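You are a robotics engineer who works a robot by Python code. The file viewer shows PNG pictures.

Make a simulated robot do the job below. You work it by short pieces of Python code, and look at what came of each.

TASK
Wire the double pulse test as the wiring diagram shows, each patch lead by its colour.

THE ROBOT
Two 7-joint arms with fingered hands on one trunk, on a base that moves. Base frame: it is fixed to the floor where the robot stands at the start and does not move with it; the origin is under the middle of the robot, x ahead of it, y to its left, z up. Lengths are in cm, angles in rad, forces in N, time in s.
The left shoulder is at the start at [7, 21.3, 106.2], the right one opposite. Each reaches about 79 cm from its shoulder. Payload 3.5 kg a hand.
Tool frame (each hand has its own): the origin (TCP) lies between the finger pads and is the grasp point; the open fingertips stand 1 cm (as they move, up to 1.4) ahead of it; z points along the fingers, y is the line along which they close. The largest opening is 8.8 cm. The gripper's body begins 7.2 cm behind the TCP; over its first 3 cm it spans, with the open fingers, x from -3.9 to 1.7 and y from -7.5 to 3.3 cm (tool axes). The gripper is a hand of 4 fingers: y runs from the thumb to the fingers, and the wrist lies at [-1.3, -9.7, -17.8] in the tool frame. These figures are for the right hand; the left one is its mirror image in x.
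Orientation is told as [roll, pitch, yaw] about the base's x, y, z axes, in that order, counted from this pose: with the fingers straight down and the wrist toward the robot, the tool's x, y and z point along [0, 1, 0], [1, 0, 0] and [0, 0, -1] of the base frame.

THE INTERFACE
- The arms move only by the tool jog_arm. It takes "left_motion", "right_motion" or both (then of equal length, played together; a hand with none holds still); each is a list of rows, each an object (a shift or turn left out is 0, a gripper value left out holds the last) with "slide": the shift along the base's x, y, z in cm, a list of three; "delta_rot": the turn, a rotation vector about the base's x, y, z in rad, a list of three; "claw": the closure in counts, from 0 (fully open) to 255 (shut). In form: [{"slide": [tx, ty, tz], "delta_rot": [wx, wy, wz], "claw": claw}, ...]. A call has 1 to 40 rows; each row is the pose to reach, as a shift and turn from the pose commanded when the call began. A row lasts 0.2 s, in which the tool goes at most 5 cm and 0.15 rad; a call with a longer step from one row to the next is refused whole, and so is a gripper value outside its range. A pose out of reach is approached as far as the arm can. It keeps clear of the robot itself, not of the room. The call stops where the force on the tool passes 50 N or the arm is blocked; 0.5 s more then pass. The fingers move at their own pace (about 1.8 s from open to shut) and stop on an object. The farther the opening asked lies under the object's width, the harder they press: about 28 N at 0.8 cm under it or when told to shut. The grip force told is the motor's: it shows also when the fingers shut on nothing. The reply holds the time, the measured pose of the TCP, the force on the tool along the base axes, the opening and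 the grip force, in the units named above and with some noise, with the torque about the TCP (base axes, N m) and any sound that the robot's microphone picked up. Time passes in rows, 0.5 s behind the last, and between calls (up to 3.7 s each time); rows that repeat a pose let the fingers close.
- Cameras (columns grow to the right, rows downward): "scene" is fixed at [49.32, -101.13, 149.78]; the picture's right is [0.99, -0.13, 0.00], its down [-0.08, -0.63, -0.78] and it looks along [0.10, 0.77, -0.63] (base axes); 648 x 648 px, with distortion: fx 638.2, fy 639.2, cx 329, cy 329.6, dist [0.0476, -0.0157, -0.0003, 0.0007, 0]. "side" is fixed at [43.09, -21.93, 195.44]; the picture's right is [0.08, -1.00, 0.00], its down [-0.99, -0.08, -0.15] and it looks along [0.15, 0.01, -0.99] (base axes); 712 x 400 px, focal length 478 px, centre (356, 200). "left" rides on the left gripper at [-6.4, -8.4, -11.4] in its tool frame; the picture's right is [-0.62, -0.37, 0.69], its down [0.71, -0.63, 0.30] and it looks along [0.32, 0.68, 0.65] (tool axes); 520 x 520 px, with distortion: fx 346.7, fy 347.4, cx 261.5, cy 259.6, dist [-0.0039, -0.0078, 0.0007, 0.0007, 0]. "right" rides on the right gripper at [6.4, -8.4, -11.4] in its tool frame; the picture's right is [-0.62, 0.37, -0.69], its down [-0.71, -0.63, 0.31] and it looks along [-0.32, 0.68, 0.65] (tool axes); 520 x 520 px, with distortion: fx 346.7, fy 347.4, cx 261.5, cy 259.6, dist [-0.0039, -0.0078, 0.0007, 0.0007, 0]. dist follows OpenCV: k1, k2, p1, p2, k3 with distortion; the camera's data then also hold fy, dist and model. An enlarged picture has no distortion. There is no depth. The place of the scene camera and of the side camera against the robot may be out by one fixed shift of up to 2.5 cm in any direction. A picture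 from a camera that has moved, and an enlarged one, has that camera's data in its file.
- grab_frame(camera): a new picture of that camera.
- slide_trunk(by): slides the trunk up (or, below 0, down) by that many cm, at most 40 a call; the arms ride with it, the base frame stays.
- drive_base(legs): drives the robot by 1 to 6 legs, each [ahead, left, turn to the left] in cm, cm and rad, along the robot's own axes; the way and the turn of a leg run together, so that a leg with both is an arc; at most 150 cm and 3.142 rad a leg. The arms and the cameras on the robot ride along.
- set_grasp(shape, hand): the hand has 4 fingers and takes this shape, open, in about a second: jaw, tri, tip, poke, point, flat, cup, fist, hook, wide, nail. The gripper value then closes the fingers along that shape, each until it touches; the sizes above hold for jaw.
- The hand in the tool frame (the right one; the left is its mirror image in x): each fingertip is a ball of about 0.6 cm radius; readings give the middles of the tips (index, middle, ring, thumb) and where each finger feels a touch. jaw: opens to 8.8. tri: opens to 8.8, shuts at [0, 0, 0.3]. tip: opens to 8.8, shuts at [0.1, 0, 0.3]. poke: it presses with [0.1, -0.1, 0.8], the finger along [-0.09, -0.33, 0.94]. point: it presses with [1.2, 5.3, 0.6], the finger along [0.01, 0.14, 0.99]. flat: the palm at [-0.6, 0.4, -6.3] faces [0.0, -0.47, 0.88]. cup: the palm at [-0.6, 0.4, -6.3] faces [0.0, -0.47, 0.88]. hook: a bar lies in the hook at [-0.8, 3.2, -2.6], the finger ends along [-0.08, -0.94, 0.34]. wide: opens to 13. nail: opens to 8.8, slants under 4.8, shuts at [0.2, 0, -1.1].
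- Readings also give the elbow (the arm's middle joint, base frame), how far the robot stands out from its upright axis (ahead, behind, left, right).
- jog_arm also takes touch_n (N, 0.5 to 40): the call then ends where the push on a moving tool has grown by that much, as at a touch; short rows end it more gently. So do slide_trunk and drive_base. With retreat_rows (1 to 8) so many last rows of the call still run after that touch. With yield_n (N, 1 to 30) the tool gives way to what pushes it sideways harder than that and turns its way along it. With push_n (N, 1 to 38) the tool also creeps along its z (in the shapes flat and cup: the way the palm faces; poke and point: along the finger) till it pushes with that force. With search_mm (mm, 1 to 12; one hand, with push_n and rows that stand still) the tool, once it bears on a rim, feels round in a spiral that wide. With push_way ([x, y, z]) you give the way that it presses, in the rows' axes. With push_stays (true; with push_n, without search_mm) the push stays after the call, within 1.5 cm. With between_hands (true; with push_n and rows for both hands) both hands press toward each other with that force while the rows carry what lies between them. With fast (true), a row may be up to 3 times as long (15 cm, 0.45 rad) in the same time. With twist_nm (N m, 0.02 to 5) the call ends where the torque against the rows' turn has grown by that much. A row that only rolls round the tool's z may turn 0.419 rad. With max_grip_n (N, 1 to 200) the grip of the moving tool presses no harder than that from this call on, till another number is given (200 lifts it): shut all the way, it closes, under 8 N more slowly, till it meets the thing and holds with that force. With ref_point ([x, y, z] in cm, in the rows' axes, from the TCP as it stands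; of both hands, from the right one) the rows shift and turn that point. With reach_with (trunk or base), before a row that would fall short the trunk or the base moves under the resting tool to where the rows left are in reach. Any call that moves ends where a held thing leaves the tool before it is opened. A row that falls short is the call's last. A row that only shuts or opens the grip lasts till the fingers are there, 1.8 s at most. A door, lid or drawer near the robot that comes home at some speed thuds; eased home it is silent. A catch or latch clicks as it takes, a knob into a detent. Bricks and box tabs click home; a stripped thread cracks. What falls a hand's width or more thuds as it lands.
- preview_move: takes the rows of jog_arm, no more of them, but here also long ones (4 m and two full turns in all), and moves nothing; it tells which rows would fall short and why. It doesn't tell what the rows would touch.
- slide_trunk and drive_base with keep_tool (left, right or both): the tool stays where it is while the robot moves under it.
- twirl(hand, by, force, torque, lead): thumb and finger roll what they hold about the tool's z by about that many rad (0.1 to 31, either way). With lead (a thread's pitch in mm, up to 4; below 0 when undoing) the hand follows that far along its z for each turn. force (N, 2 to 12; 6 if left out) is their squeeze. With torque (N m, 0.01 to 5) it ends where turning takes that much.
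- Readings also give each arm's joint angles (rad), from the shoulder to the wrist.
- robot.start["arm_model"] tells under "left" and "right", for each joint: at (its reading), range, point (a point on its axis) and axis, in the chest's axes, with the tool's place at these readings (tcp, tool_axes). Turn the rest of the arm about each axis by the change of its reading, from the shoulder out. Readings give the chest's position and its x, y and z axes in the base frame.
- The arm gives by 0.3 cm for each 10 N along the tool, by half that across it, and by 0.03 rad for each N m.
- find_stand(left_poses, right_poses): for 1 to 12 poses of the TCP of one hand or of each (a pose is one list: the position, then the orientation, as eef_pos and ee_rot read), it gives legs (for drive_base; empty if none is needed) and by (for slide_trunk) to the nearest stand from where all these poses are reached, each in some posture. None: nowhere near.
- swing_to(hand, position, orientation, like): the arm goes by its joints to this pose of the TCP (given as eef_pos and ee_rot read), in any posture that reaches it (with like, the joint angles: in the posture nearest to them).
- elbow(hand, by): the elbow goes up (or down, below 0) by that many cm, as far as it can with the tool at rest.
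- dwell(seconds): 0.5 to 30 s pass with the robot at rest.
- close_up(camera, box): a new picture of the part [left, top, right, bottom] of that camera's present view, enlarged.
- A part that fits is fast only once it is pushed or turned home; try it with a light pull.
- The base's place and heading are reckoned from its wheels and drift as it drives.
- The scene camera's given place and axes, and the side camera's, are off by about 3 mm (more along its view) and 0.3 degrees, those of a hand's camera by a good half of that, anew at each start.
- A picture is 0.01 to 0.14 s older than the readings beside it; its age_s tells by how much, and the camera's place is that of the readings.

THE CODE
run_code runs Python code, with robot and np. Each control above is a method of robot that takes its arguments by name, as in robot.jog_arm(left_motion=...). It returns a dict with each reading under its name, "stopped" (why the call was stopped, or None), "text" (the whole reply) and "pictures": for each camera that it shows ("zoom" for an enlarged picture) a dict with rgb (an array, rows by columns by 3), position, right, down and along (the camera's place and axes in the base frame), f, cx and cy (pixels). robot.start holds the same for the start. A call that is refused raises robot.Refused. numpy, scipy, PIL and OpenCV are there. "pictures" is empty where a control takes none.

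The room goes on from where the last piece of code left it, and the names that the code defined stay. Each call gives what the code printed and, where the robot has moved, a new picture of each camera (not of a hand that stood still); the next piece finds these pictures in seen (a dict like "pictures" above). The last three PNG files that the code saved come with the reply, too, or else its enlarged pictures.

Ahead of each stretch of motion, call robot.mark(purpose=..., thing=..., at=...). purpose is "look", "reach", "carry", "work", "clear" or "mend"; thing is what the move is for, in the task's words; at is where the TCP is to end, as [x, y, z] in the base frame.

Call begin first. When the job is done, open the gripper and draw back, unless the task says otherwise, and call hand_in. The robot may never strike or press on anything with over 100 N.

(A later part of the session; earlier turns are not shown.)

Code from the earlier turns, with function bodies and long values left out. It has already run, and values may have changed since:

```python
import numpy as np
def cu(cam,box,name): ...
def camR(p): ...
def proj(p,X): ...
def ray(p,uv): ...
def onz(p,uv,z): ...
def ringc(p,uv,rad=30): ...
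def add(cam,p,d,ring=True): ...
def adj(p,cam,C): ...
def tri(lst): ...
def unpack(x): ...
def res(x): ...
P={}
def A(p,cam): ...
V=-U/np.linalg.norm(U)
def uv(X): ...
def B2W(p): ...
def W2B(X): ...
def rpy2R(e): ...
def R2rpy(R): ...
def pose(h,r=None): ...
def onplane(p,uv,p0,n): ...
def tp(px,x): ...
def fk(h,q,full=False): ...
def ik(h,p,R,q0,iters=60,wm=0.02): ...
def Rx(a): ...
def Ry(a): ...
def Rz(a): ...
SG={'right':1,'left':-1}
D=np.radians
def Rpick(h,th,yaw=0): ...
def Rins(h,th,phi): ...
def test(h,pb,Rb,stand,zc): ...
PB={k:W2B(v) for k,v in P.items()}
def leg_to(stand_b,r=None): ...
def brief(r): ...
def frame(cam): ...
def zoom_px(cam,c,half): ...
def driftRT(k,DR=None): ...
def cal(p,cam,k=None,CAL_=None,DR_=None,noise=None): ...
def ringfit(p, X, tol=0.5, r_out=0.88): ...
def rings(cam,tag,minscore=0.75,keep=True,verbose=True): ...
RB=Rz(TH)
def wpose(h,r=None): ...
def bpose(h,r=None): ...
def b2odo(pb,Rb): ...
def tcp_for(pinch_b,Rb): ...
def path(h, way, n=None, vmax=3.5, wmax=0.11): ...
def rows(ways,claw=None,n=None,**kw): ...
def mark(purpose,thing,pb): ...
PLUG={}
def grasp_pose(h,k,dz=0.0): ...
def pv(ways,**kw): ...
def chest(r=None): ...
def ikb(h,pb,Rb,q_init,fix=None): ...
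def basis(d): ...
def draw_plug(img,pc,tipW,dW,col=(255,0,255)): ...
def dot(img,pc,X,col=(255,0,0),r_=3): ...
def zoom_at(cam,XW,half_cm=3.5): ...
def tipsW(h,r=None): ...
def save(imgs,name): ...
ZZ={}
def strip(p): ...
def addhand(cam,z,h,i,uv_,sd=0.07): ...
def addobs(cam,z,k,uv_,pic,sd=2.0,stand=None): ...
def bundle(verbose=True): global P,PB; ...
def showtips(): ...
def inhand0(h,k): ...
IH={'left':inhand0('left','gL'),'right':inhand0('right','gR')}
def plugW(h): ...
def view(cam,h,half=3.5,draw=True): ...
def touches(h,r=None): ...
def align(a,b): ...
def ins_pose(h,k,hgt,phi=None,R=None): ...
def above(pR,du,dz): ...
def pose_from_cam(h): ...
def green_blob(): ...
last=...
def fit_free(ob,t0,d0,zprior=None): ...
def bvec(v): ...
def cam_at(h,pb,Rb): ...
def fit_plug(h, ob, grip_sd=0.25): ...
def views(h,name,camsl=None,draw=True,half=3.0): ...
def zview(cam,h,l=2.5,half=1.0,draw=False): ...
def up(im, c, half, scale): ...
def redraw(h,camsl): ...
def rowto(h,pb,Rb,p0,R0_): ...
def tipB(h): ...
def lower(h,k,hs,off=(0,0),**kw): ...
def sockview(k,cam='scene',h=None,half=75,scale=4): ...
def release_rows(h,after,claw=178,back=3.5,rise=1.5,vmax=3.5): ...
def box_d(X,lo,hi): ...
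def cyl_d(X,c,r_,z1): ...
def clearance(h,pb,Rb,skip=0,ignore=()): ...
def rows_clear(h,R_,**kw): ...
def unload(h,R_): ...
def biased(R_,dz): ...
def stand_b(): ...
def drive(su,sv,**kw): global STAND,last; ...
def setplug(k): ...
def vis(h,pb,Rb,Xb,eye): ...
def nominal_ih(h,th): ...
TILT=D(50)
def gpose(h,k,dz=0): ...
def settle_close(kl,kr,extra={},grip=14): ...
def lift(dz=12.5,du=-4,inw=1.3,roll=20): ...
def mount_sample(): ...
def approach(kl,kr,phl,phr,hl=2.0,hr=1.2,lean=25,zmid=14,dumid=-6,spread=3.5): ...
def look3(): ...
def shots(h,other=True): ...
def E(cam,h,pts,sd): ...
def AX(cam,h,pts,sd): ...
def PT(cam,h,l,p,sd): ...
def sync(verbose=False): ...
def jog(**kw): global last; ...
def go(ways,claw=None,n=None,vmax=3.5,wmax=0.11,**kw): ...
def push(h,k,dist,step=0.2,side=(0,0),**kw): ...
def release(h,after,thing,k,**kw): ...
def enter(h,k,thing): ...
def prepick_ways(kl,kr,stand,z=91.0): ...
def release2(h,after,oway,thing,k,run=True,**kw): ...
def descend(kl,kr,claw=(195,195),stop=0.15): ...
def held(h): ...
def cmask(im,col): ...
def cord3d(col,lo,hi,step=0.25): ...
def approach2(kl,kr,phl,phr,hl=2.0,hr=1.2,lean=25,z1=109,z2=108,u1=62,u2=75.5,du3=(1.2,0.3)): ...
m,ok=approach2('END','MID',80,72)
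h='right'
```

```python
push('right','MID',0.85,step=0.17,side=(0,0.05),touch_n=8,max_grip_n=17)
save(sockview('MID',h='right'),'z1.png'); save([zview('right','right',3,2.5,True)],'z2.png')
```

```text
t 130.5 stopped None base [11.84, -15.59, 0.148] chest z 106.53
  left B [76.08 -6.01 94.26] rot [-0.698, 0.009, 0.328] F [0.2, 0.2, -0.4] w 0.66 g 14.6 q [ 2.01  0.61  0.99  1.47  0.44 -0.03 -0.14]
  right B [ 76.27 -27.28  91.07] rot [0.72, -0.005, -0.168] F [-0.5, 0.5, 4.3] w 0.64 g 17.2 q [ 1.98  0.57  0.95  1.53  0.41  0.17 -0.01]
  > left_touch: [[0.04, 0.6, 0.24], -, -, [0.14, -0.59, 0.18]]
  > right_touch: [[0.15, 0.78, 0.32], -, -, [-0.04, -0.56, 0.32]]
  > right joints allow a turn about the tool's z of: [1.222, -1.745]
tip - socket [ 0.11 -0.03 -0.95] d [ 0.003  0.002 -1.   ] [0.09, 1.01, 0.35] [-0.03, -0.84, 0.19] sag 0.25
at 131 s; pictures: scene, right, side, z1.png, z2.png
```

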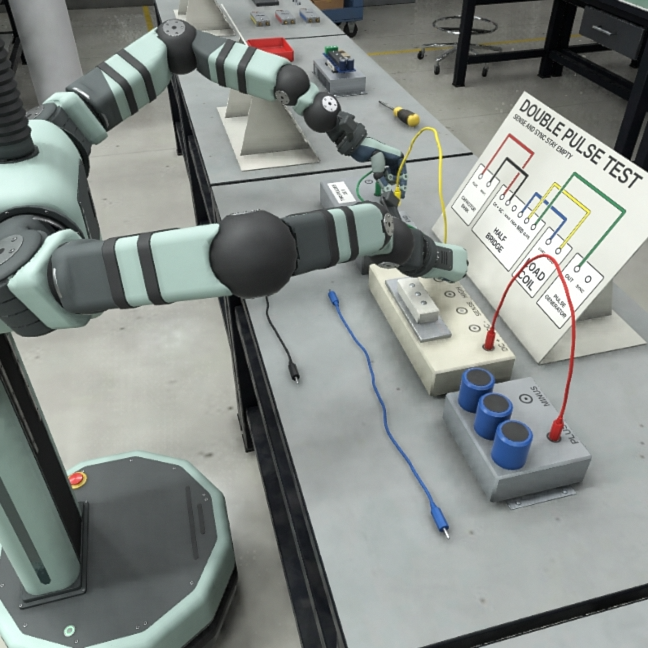

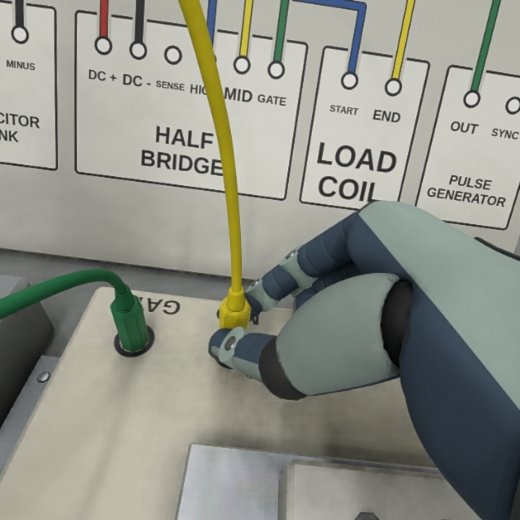

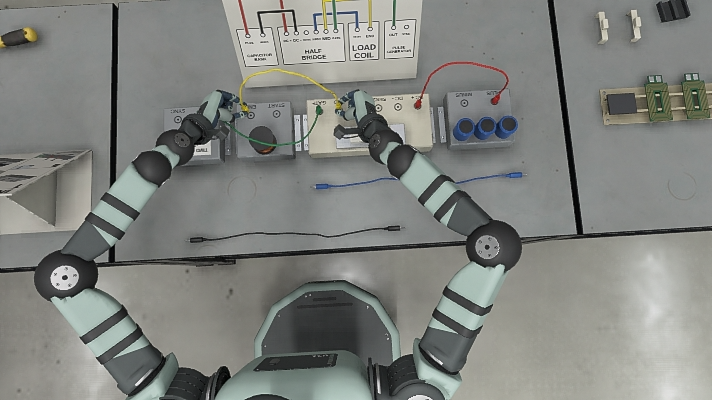

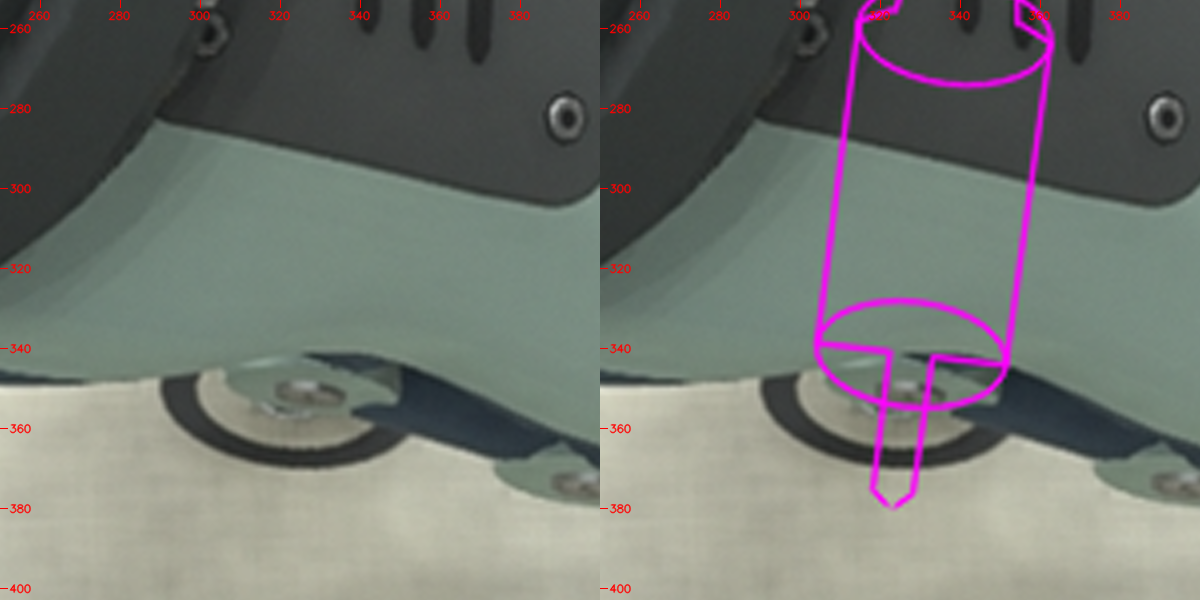

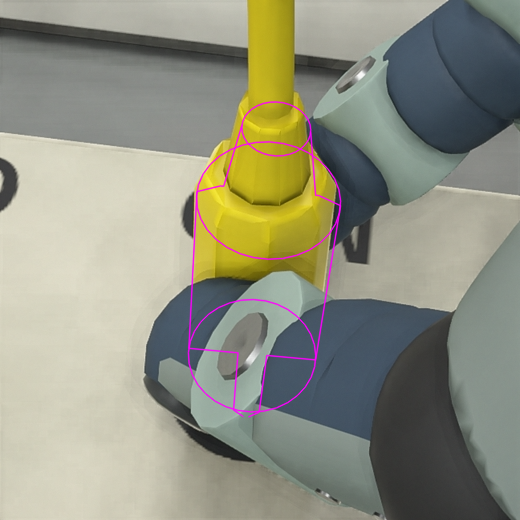

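```python
push('right','MID',1.05,step=0.21,side=(-0.04,0),touch_n=13)
if 'snap' in last['text']:
    pw=prepick_ways('kL','kR',(0.5,-15.5))
    ok=release('right',[(np.array([71,-35,97.5]),Rins('right',D(65),D(80))),pw['right']],'yellow patch lead','MID')
    if ok:
        rings('right','14'); rings('left','14'); shots('left')
```

```text
t 132.4 stopped None base [11.84, -15.59, 0.148] chest z 106.57
  left B [75.98 -6.05 94.25] rot [-0.698, 0.009, 0.328] F [1.0, 0.9, 0.1] w 0.66 g 14.5 q [ 2.01  0.61  0.99  1.46  0.44 -0.03 -0.14]
  right B [ 76.22 -27.33  90.42] rot [0.725, -0.008, -0.169] F [-2.2, -1.2, 10.1] w 0.67 g 16.9 q [ 1.96  0.57  0.95  1.53  0.38  0.18 -0.02]
  > left_touch: [[-0.02, 0.57, 0.34], -, -, [0.11, -0.52, 0.22]]
  > right_touch: [[0.11, 0.58, 0.26], -, -, [0.25, -0.62, 0.32]]
  > right joints allow a turn about the tool's z of: [1.222, -1.745]
  > heard: snap
tip - socket [ 0.2   0.07 -1.6 ] d [ 0.007  0.005 -1.   ] [0.09, 1.01, 0.35] [0.24, -0.89, 0.2] sag 0.66
24 every row is in reach (0.88, 'bridge', 1)
t 137.4 stopped None base [11.84, -15.59, 0.148] chest z 106.54
  left B [76.07 -6.1  94.13] rot [-0.7, 0.008, 0.33] F [1.0, 0.0, 0.5] w 0.66 g 14.8 q [ 2.02  0.61  0.99  1.47  0.44 -0.03 -0.14]
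  right B [ 58.07 -39.25  91.16] rot [-0.878, -0.005, 0.144] F [0.4, 0.0, 0.7] w 2.62 g 0.1 q [ 2.4  -0.15  0.61  2.06  1.28  0.09 -0.01]
  > left_touch: [[0.03, 0.63, 0.29], -, -, [0.14, -0.63, 0.18]]
  > right joints allow a turn about the tool's z of: [0.349, -2.443]
right 
left START [0.1  0.04] 0.90
at 137 s; pictures: scene, right, side, z1.png, z2.png, z3.png
```

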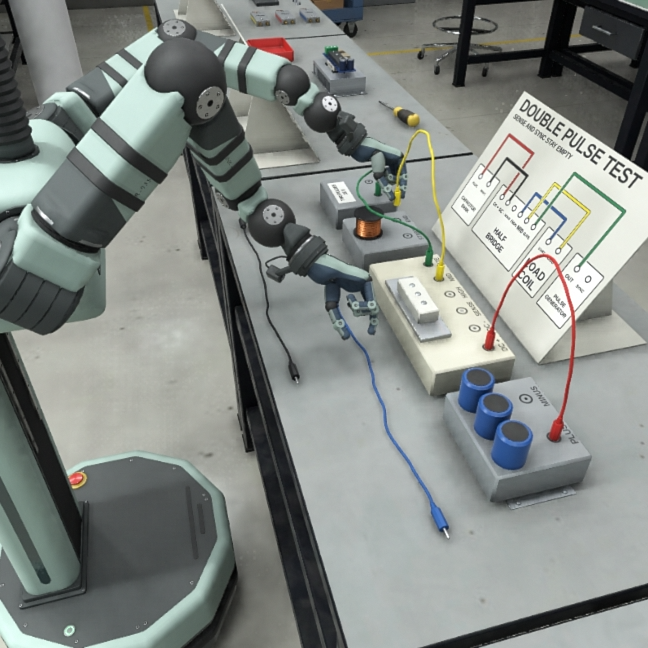

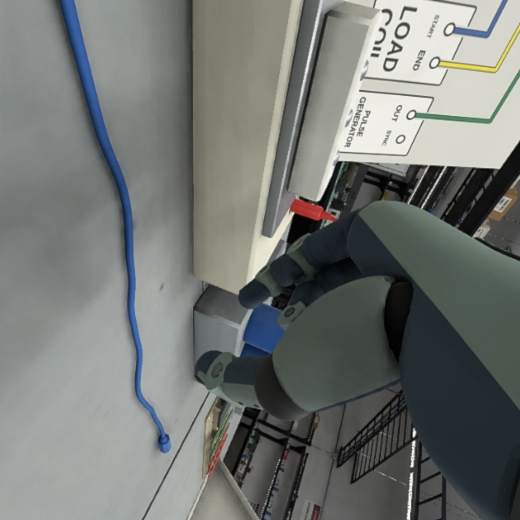

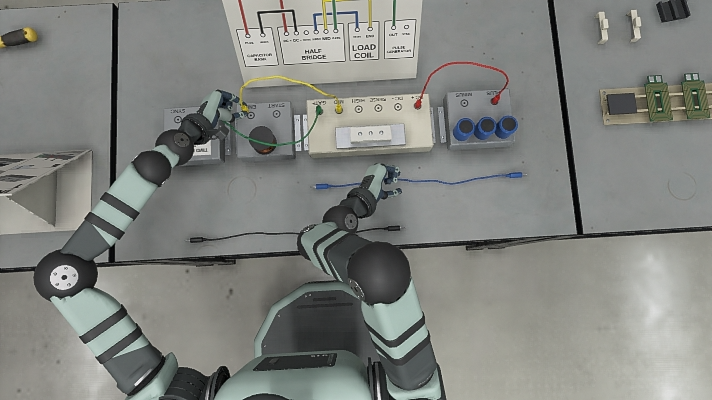

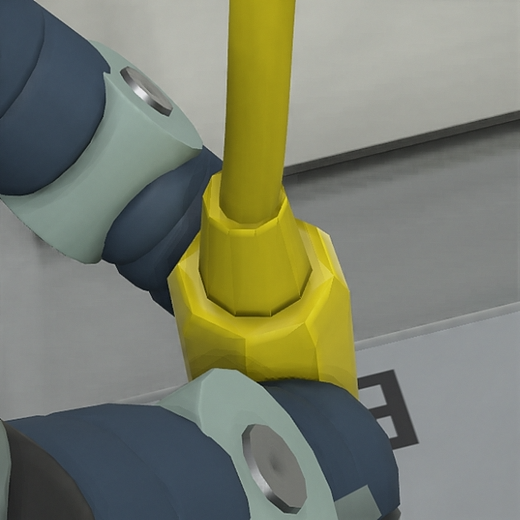

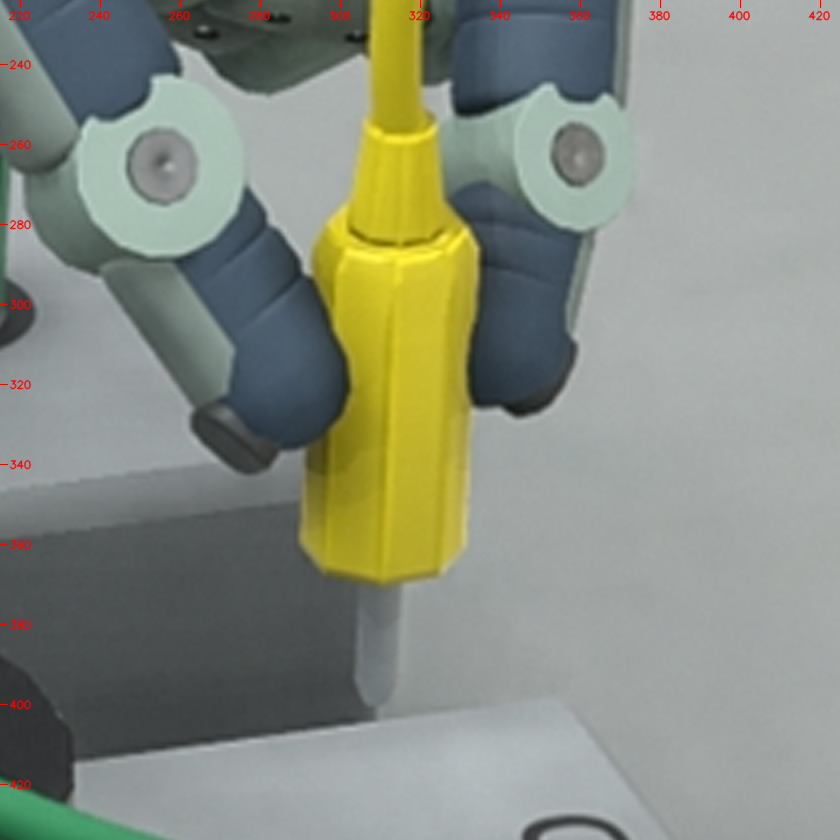

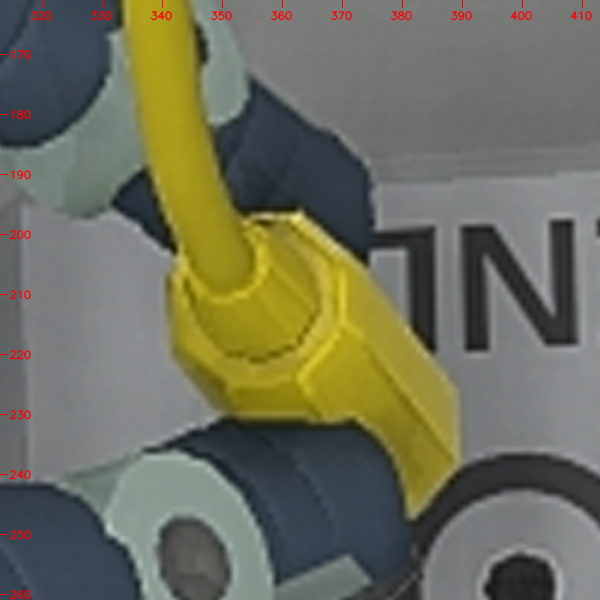

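```python
h='left'; sync()
fit_plug(h,PT('left',h,5,(245,200),10)+E('left',h,[(168,283),(188,378),(350,292),(358,395)],10)
 +PT('scene',h,.17,(309,395),1)+AX('scene',h,[(310,372)],.7)+PT('scene',h,5,(315.3,254.5),1.2)+E('scene',h,[(293,292),(290,358),(334.5,292),(331.5,358)],1)
 +PT('side',h,5,(350,204),1)+E('side',h,[(373,205),(389,226),(342,220),(350.5,230)],0.8))
print(np.round(PB['END'],2)); save(redraw(h,('left','scene','side')),'z3.png')
enter(h,'END','yellow patch lead')
save(sockview('END',h=h),'z1.png'); save(sockview('END','side',h=h,half=50,scale=6),'z2.png')
```

```text
left tip [ 1.87 -0.19  2.73] d [0.627 0.031 0.778] l 3.07 sd [0.05 0.04 0.03 0.01 0.01] res [ 0.5  1.2  0.   0.2 -0.4 -0.7 -0.1 -0.5 -0.2  0.1  0.6  0.6  0.7  0.4
  0.6 -0.4 -1.1 -0.  -0.2 -0.5 -0.7 -0.9 -1.7  0.8  0.5  0.  -0.1]
   tipB [76.93 -6.49 90.92] dB [ 0.024 -0.017 -1.   ]
[76.97 -6.72 89.03]
clear at the end (2.04, 'coilbox', 2)
t 139.3 stopped None base [11.84, -15.59, 0.148] chest z 106.55
  left B [76.12 -6.36 92.02] rot [-0.677, 0.025, 0.327] F [-0.8, 0.2, 2.9] w 0.66 g 14.7 q [ 1.98  0.58  0.98  1.45  0.42 -0.02 -0.14]
  right B [ 58.06 -39.25  91.17] rot [-0.875, -0.003, 0.144] F [-1.2, 0.2, 1.3] w 2.62 g 0.0 q [ 2.4  -0.15  0.61  2.06  1.28  0.09 -0.01]
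  > left_touch: [[0.06, 0.55, 0.25], -, -, [0.1, -0.63, 0.19]]
  > left joints allow a turn about the tool's z of: [1.571, -1.047]
tip - socket [-0.12 -0.03 -0.38] d [ 0.005  0.004 -1.   ] [-0.07, 0.91, 0.24] [0.22, -0.96, 0.21]
at 139 s; pictures: scene, left, side, z3.png, z1.png, z2.png
```

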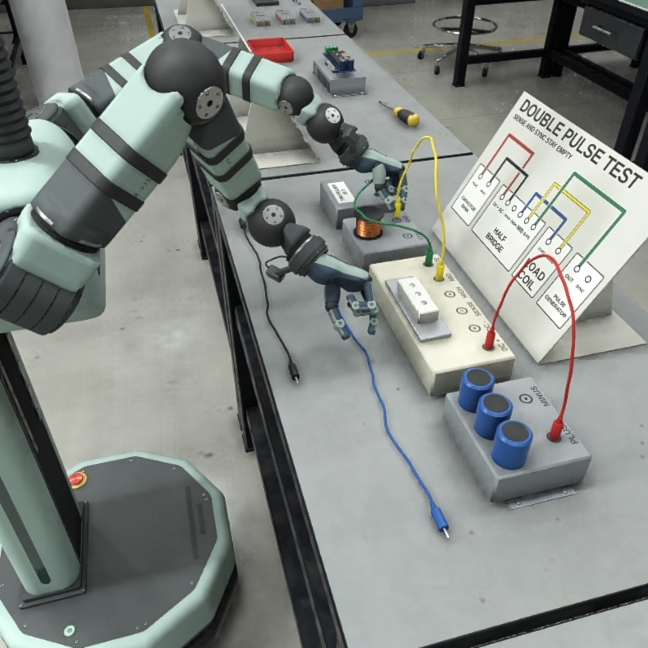

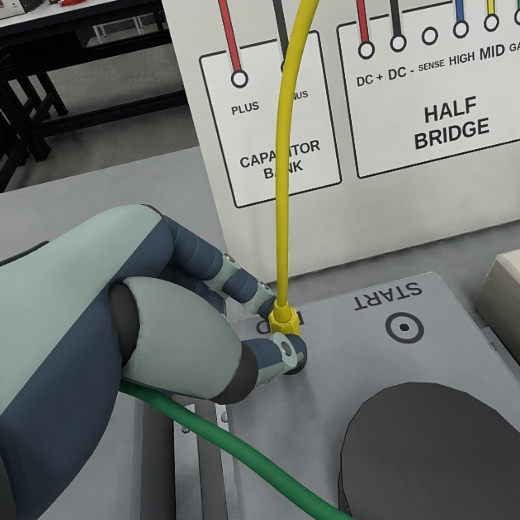

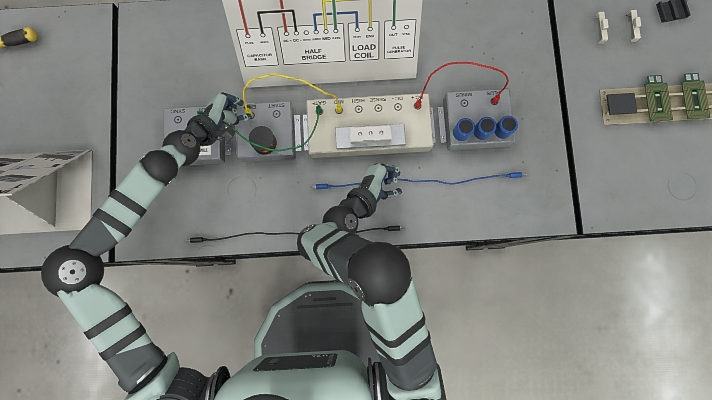

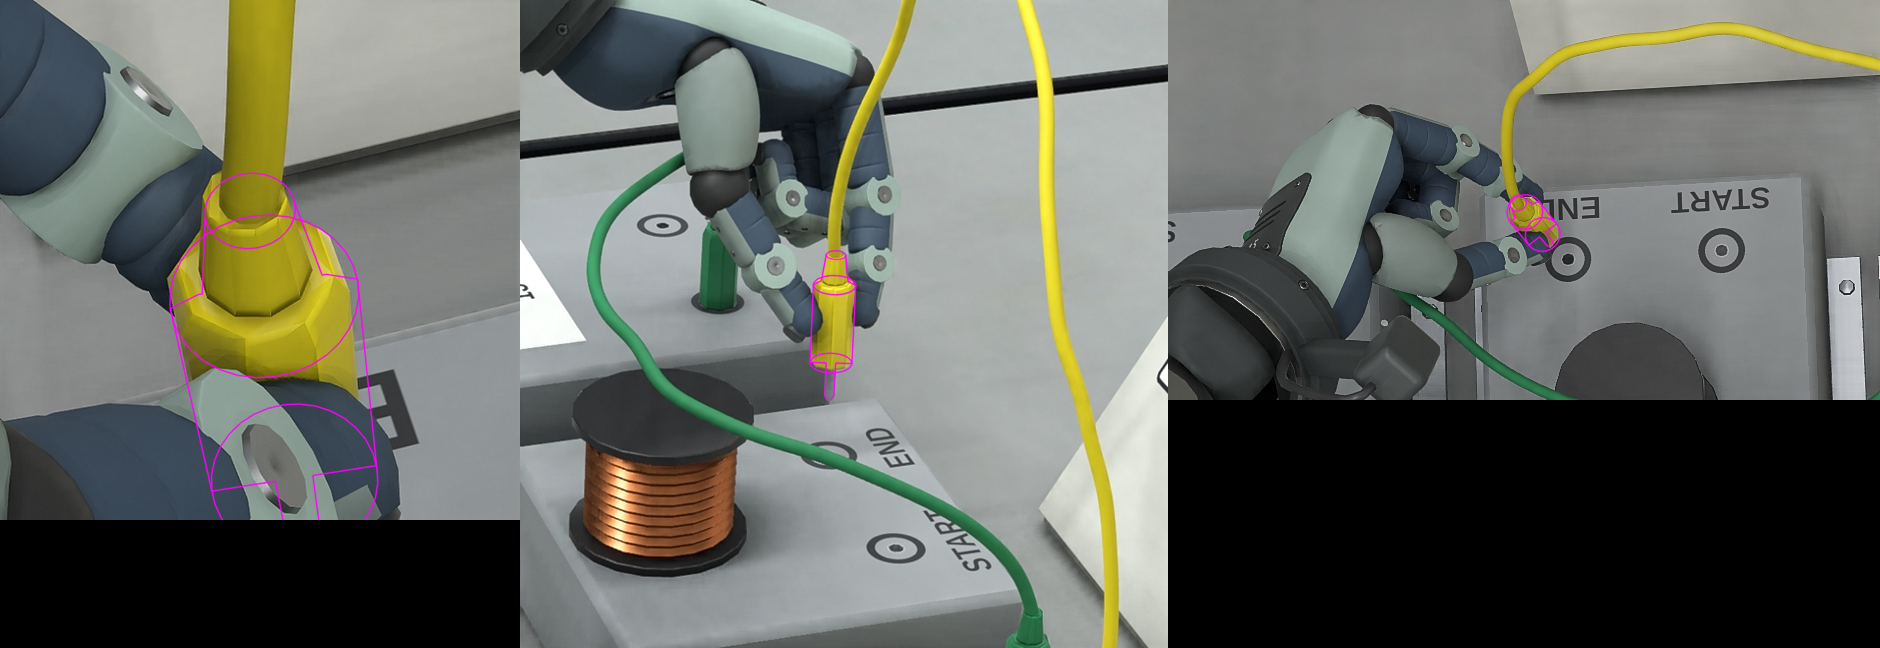

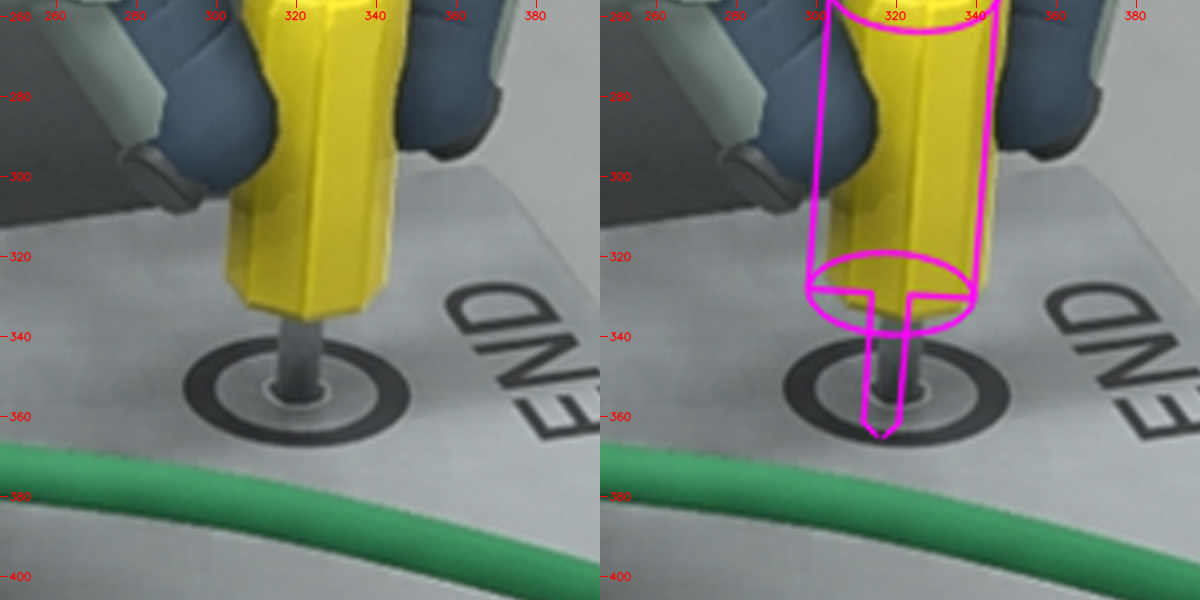

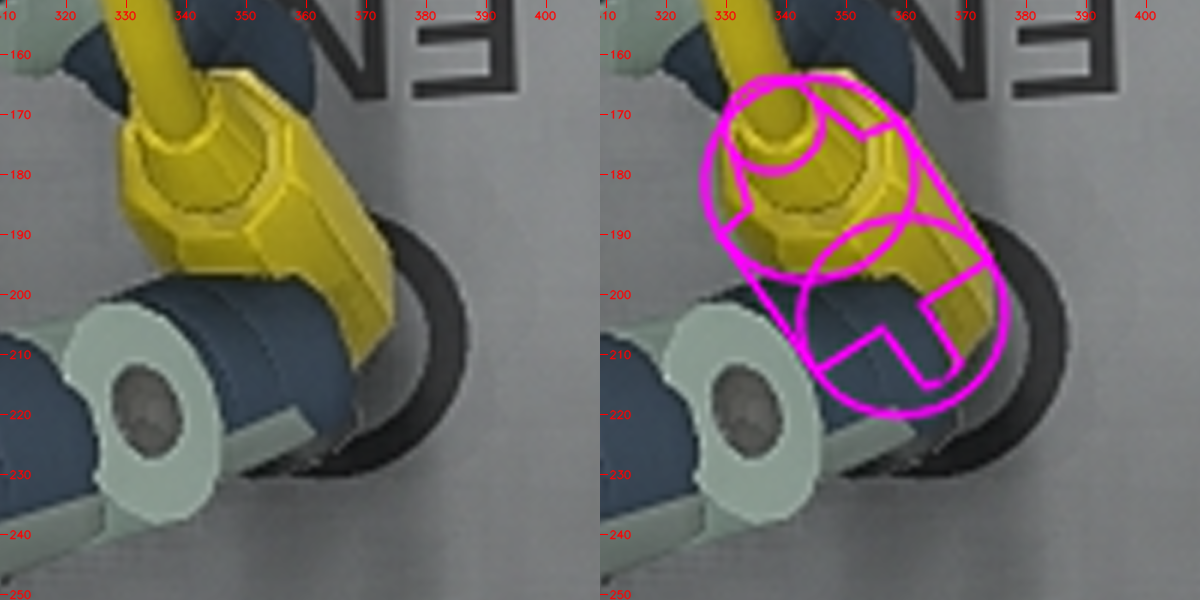

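```python
push('left','END',1.9,step=0.21,side=(0.03,0),touch_n=14,max_grip_n=17)
save(sockview('END',h='left'),'z1.png')
if 'snap' in last['text']:
    pw=prepick_ways('kL','kR',(0.5,-15.5)); Rb=bpose('left')[1]
    ok=release('left',[(np.array([75.5,-2.5,101.5]),Rb),(np.array([65,2,104.]),Rpick('left',D(-5))),pw['left']],'yellow patch lead','END',back=2.5,rise=2.2)
    save([zoom_at('scene',P['START']+[0,0,4],14)['rgb']],'z2.png')
```

```text
t 141.6 stopped None base [11.84, -15.58, 0.148] chest z 106.42
  left B [76.2  -6.27 90.77] rot [-0.683, 0.017, 0.329] F [-2.9, 1.6, 13.1] w 0.66 g 17.0 q [ 1.95  0.58  0.96  1.44  0.39 -0.   -0.16]
  right B [ 58.03 -39.24  91.17] rot [-0.875, -0.003, 0.144] F [0.9, -0.1, -0.1] w 2.62 g 0.1 q [ 2.4  -0.15  0.61  2.06  1.27  0.09 -0.01]
  > left_touch: [[-0.25, 0.61, 0.26], -, -, [-0.04, -0.64, 0.22]]
  > left joints allow a turn about the tool's z of: [1.571, -1.047]
  > heard: snap
tip - socket [-0.02 -0.   -1.41] d [ 0.014 -0.002 -1.   ] [-0.15, 0.76, 0.23] [-0.02, -0.99, 0.12] sag 0.87
27 every row is in reach (1.33, 'coilbox', 0)
t 147.4 stopped None base [11.84, -15.59, 0.148] chest z 106.36
  left B [57.85  5.85 91.  ] rot [0.881, -0.004, 0.148] F [0.1, -0.6, 0.4] w 2.91 g 0.0 q [ 2.4  -0.14  0.59  2.08  1.27  0.1   0.  ]
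  right B [ 58.11 -39.4   91.07] rot [-0.875, -0.003, 0.144] F [-0.2, 0.0, -0.3] w 2.62 g 0.1 q [ 2.4  -0.15  0.61  2.06  1.28  0.09 -0.01]
  > left joints allow a turn about the tool's z of: [2.443, 0.0]
at 147 s; pictures: scene, left, side, z1.png, z2.png
```

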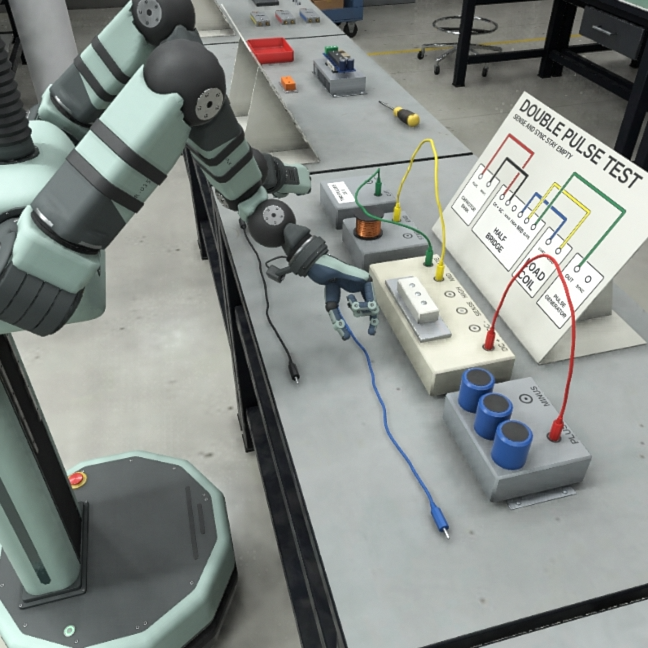

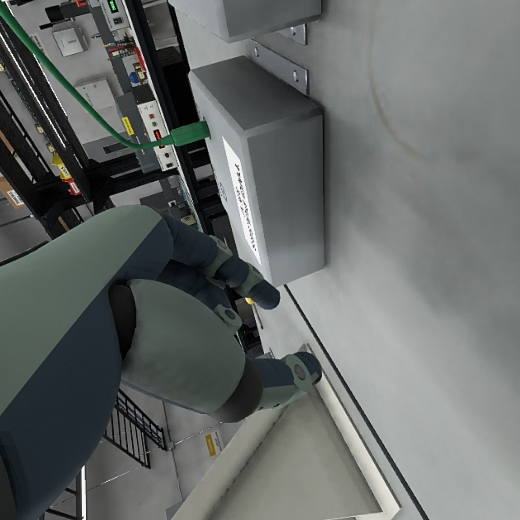

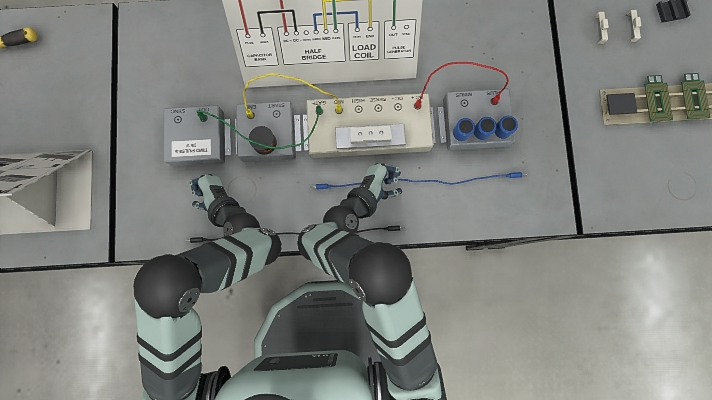

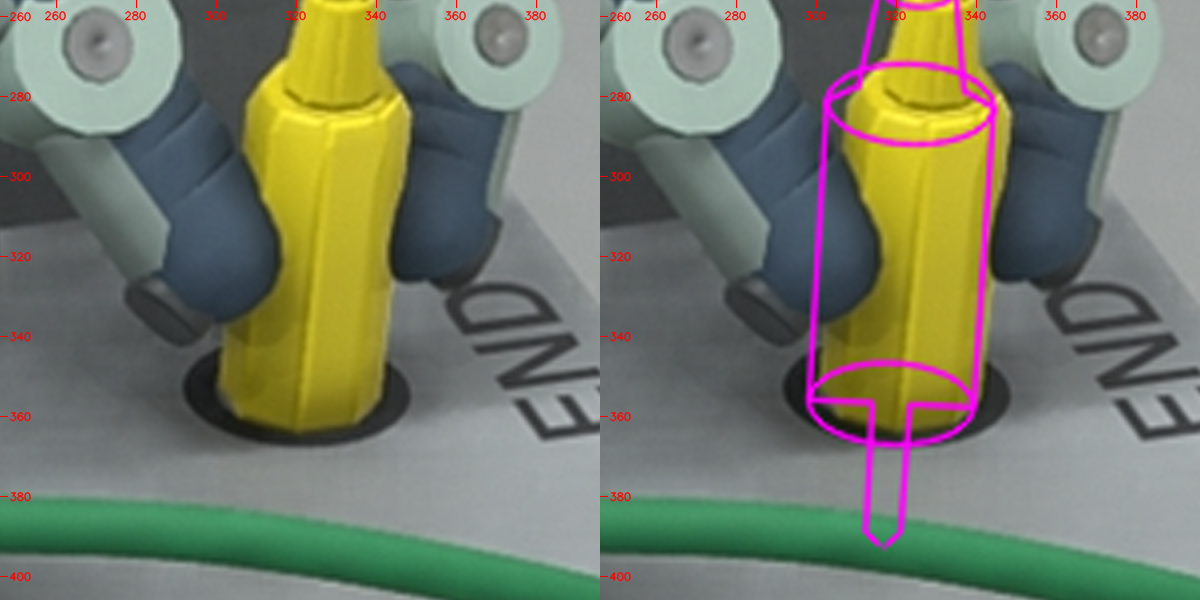

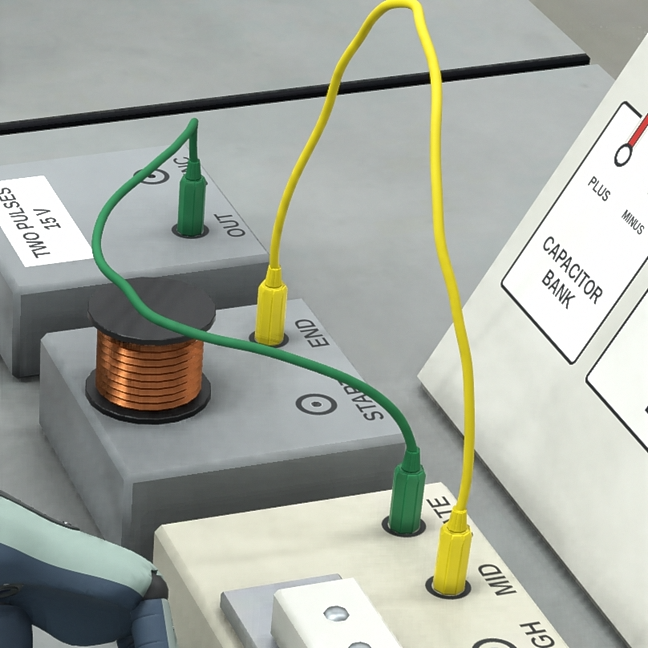

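```python
ZZ['yl']=zoom_px('side',(198,240),59); ZZ['yr']=zoom_px('side',(394,228),59)
def over(kl,kr,stand,thing):
    mark('reach',thing,gpose('right',kr)[0]); drive(*stand); sync()
    for h,k in (('left',kl),('right',kr)): ZZ[h]=zoom_at(h,RB@(PLUG[k][0]-2.5*PLUG[k][1]),2.6)
    save([ZZ['left']['rgb'],ZZ['right']['rgb']],'z1.png')
    save([up(ZZ[a]['rgb'],proj(cal(ZZ[a],'side'),RB@(PLUG[k][0]-2.5*PLUG[k][1])),80,4) for a,k in (('yl',kl),('yr',kr))],'z2.png')
    ZZ['c']=zoom_at('scene',P[kr]+[0,2,4],4); save([ZZ['c']['rgb']],'z3.png')
over('kL','kR',(0.5,-15.5),'black patch lead')
```

```text
leg [-9.817  1.327  0.   ]
t 149.2 stopped None base [2.3, -15.79, 0.143] chest z 106.45
  left B [48.11  7.1  91.02] rot [0.88, 0.001, 0.149] F [-0.5, -0.4, 0.3] w 2.91 g 0.0 q [ 2.4  -0.14  0.59  2.08  1.27  0.1  -0.  ]
  right B [ 48.62 -38.04  91.22] rot [-0.882, 0.004, 0.142] F [0.0, 0.1, -0.5] w 2.62 g 0.0 q [ 2.4  -0.15  0.61  2.06  1.28  0.09 -0.02]
stand (array([  0.85144345, -15.61787932]), np.float64(-0.005455838516805284))
at 149 s; pictures: scene, right, left, side, z1.png, z2.png, z3.png
```

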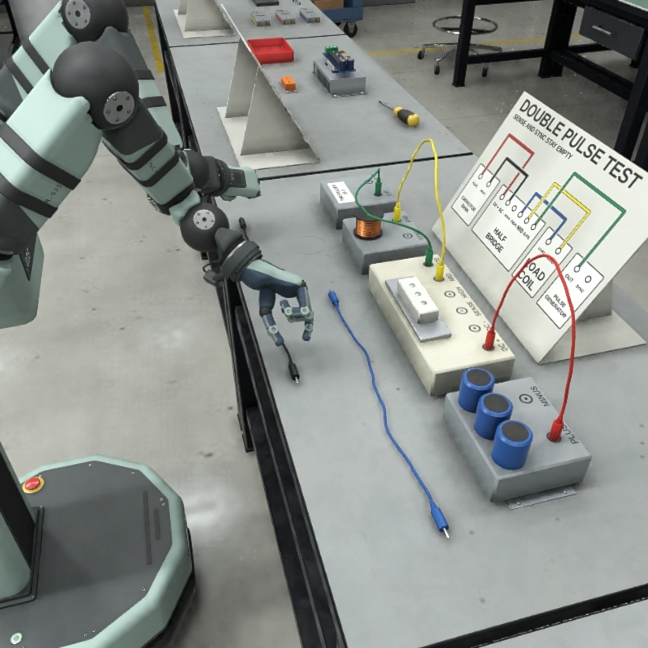

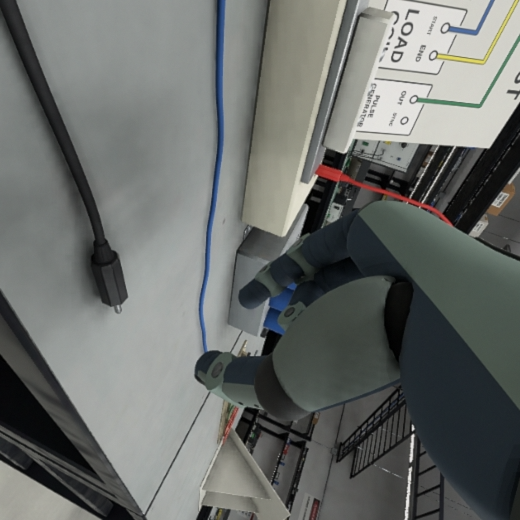

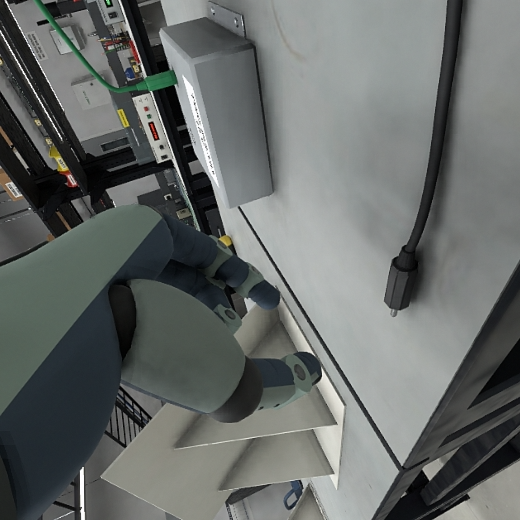

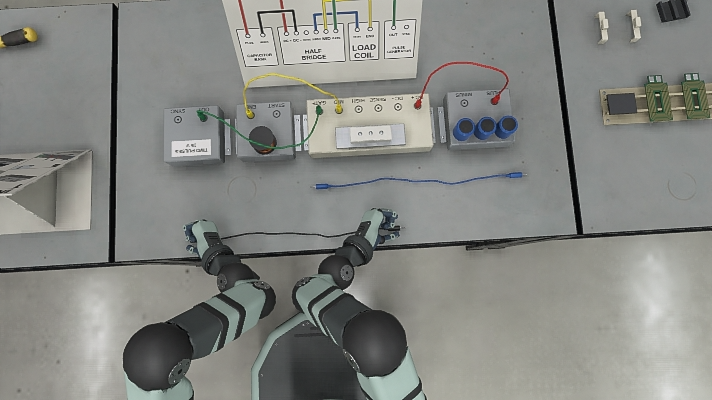

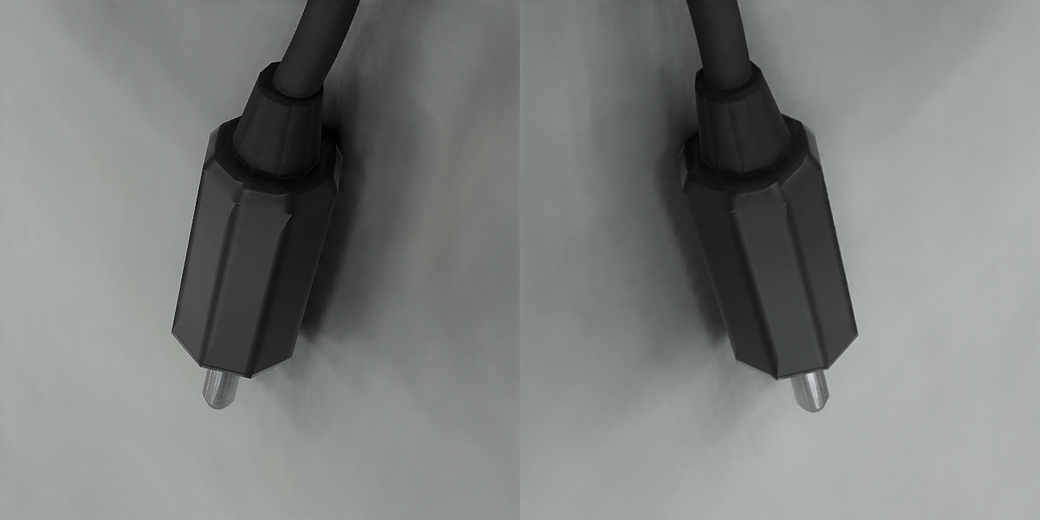

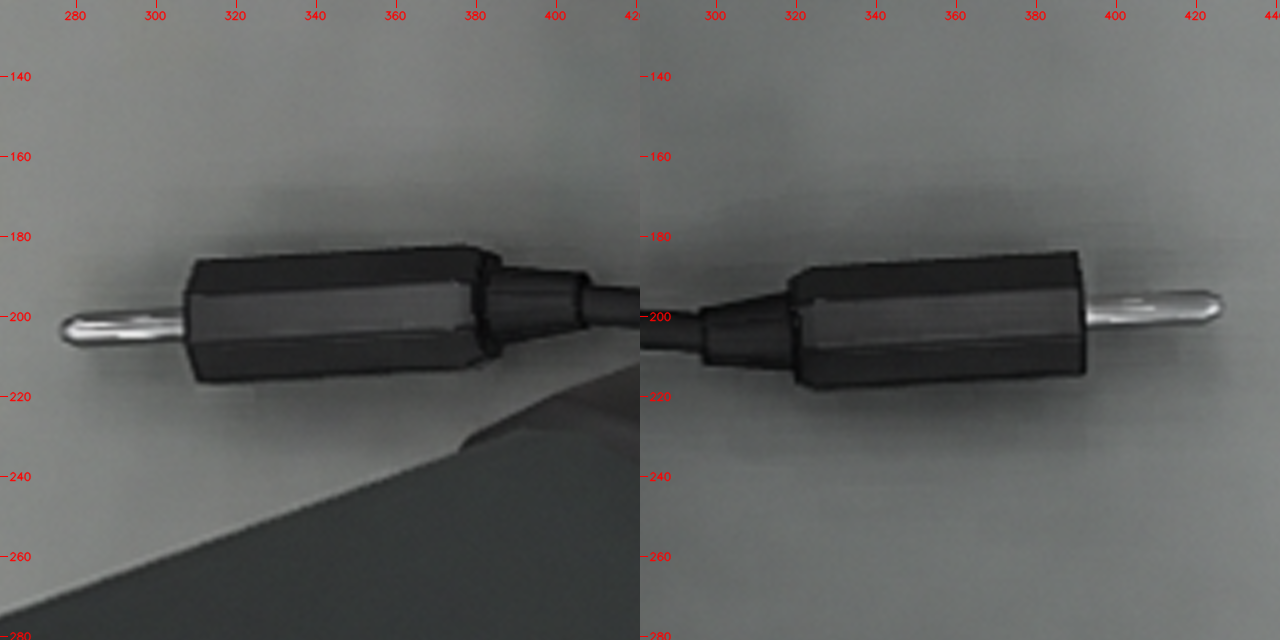

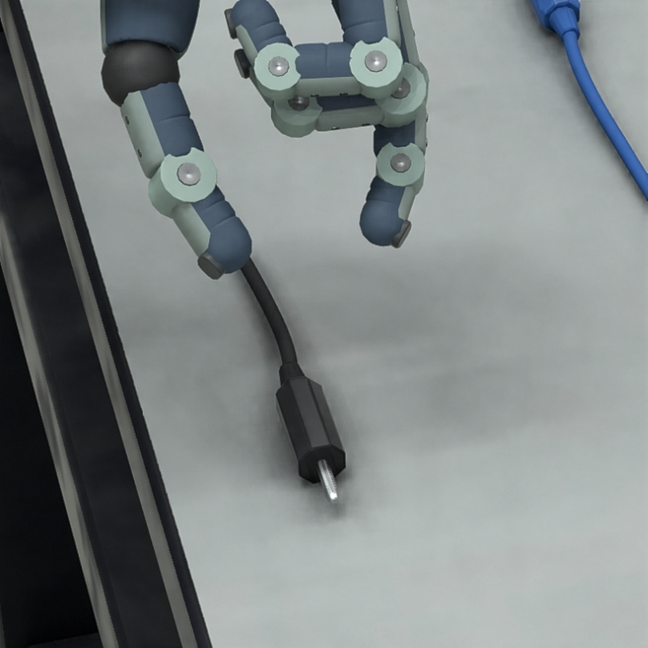

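```python
def addplugs(kl,kr,tag,L,R_,SL,SR,SC,fingers):
    for cam,z,k,(a,b),pic,sd,stn in (('left',ZZ['left'],kl,L,'left'+tag,3,None),('right',ZZ['right'],kr,R_,'right'+tag,3,None),('side',ZZ['yl'],kl,SL,'side0',1,0),('side',ZZ['yr'],kr,SR,'side0',1,0),('scene',ZZ['c'],kr,SC,'scene0',2,0)):
        if a is not None: addobs(cam,z,k,a,pic,sd,stn)
        if b is not None: addobs(cam,z,k+'e',b,pic,sd,stn)
    addhand('scene',ZZ['c'],'right',3,fingers[0]); addhand('scene',ZZ['c'],'right',0,fingers[1])
    P[kl+'e']=P[kl]-5*V; P[kr+'e']=P[kr]+5*V
    bundle(); setplug(kl); setplug(kr); ims=[]
    for h,k in (('left',kl),('right',kr)):
        im=ZZ[h]['rgb'].copy(); draw_plug(im,cal(ZZ[h],h),RB@PLUG[k][0],RB@PLUG[k][1]); ims.append(im)
    save(ims,'z3.png')
addplugs('kL','kR','15',((218,399.5),(292,81)),((292,402),(209,82)),((276,203.5),(408,196)),((427,197),(296.5,205)),((335,499),(290,369)),((227,248),(384,223)))
sync(); descend('kL','kR')
```

```text
cost 49.7 n 156 drift [ 0.8102  0.0609 -0.0024] z sock 89.04 z plug 84.6 hand res [-0.2 -1.4 -0.2 -0.4  0.6 -0.3  0.5 -0.9  1.1 -0.4 -0.4  0.  -0.1  1.
  0.1  0.7  0.5 -0.8 -0.  -1.7 -0.4 -0.6  0.8  1.3 -0.5 -0.5 -0.1 -1. ]
  right [ 0.1046 -0.054   0.435  -0.0007 -0.0029 -0.0006]
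  left [ 0.1295 -0.0466  0.1388 -0.0031 -0.0018  0.0021]
kL [49.03 10.35 84.58] [0.003 1.    0.   ] 5.08
kR [ 49.05 -41.29  84.64] [ 0.004 -1.     0.   ] 5.0
['every row is in reach']
right (1.23, 'table', 2)
left (1.23, 'table', 2)
t 152.4 stopped None base [2.3, -15.79, 0.143] chest z 106.35
  left B [48.14  7.33 85.14] rot [0.879, -0.006, 0.141] F [-0.2, -0.3, 0.5] w 2.2 g 0.1 q [ 2.28 -0.3   0.43  2.06  1.13  0.16  0.15]
  right B [ 48.27 -38.02  84.98] rot [-0.872, 0.003, 0.151] F [-0.3, -0.1, 0.1] w 2.13 g 0.0 q [ 2.22 -0.22  0.54  2.02  1.27  0.18  0.11]
  > left joints allow a turn about the tool's z of: [2.618, 0.0]
  > right joints allow a turn about the tool's z of: [0.0, -2.443]
right index [ 50.67 -38.46  84.6 ] thumb [ 47.3  -38.43  84.73] mid [ 48.99 -38.44  84.67]
left index [50.64  7.51 84.87] thumb [47.28  7.49 84.95] mid [48.96  7.5  84.91]
kL [49.02  7.4  84.58]
kR [ 49.04 -38.34  84.64]
at 152 s; pictures: scene, right, left, side, z3.png, z1.png, z2.png
```

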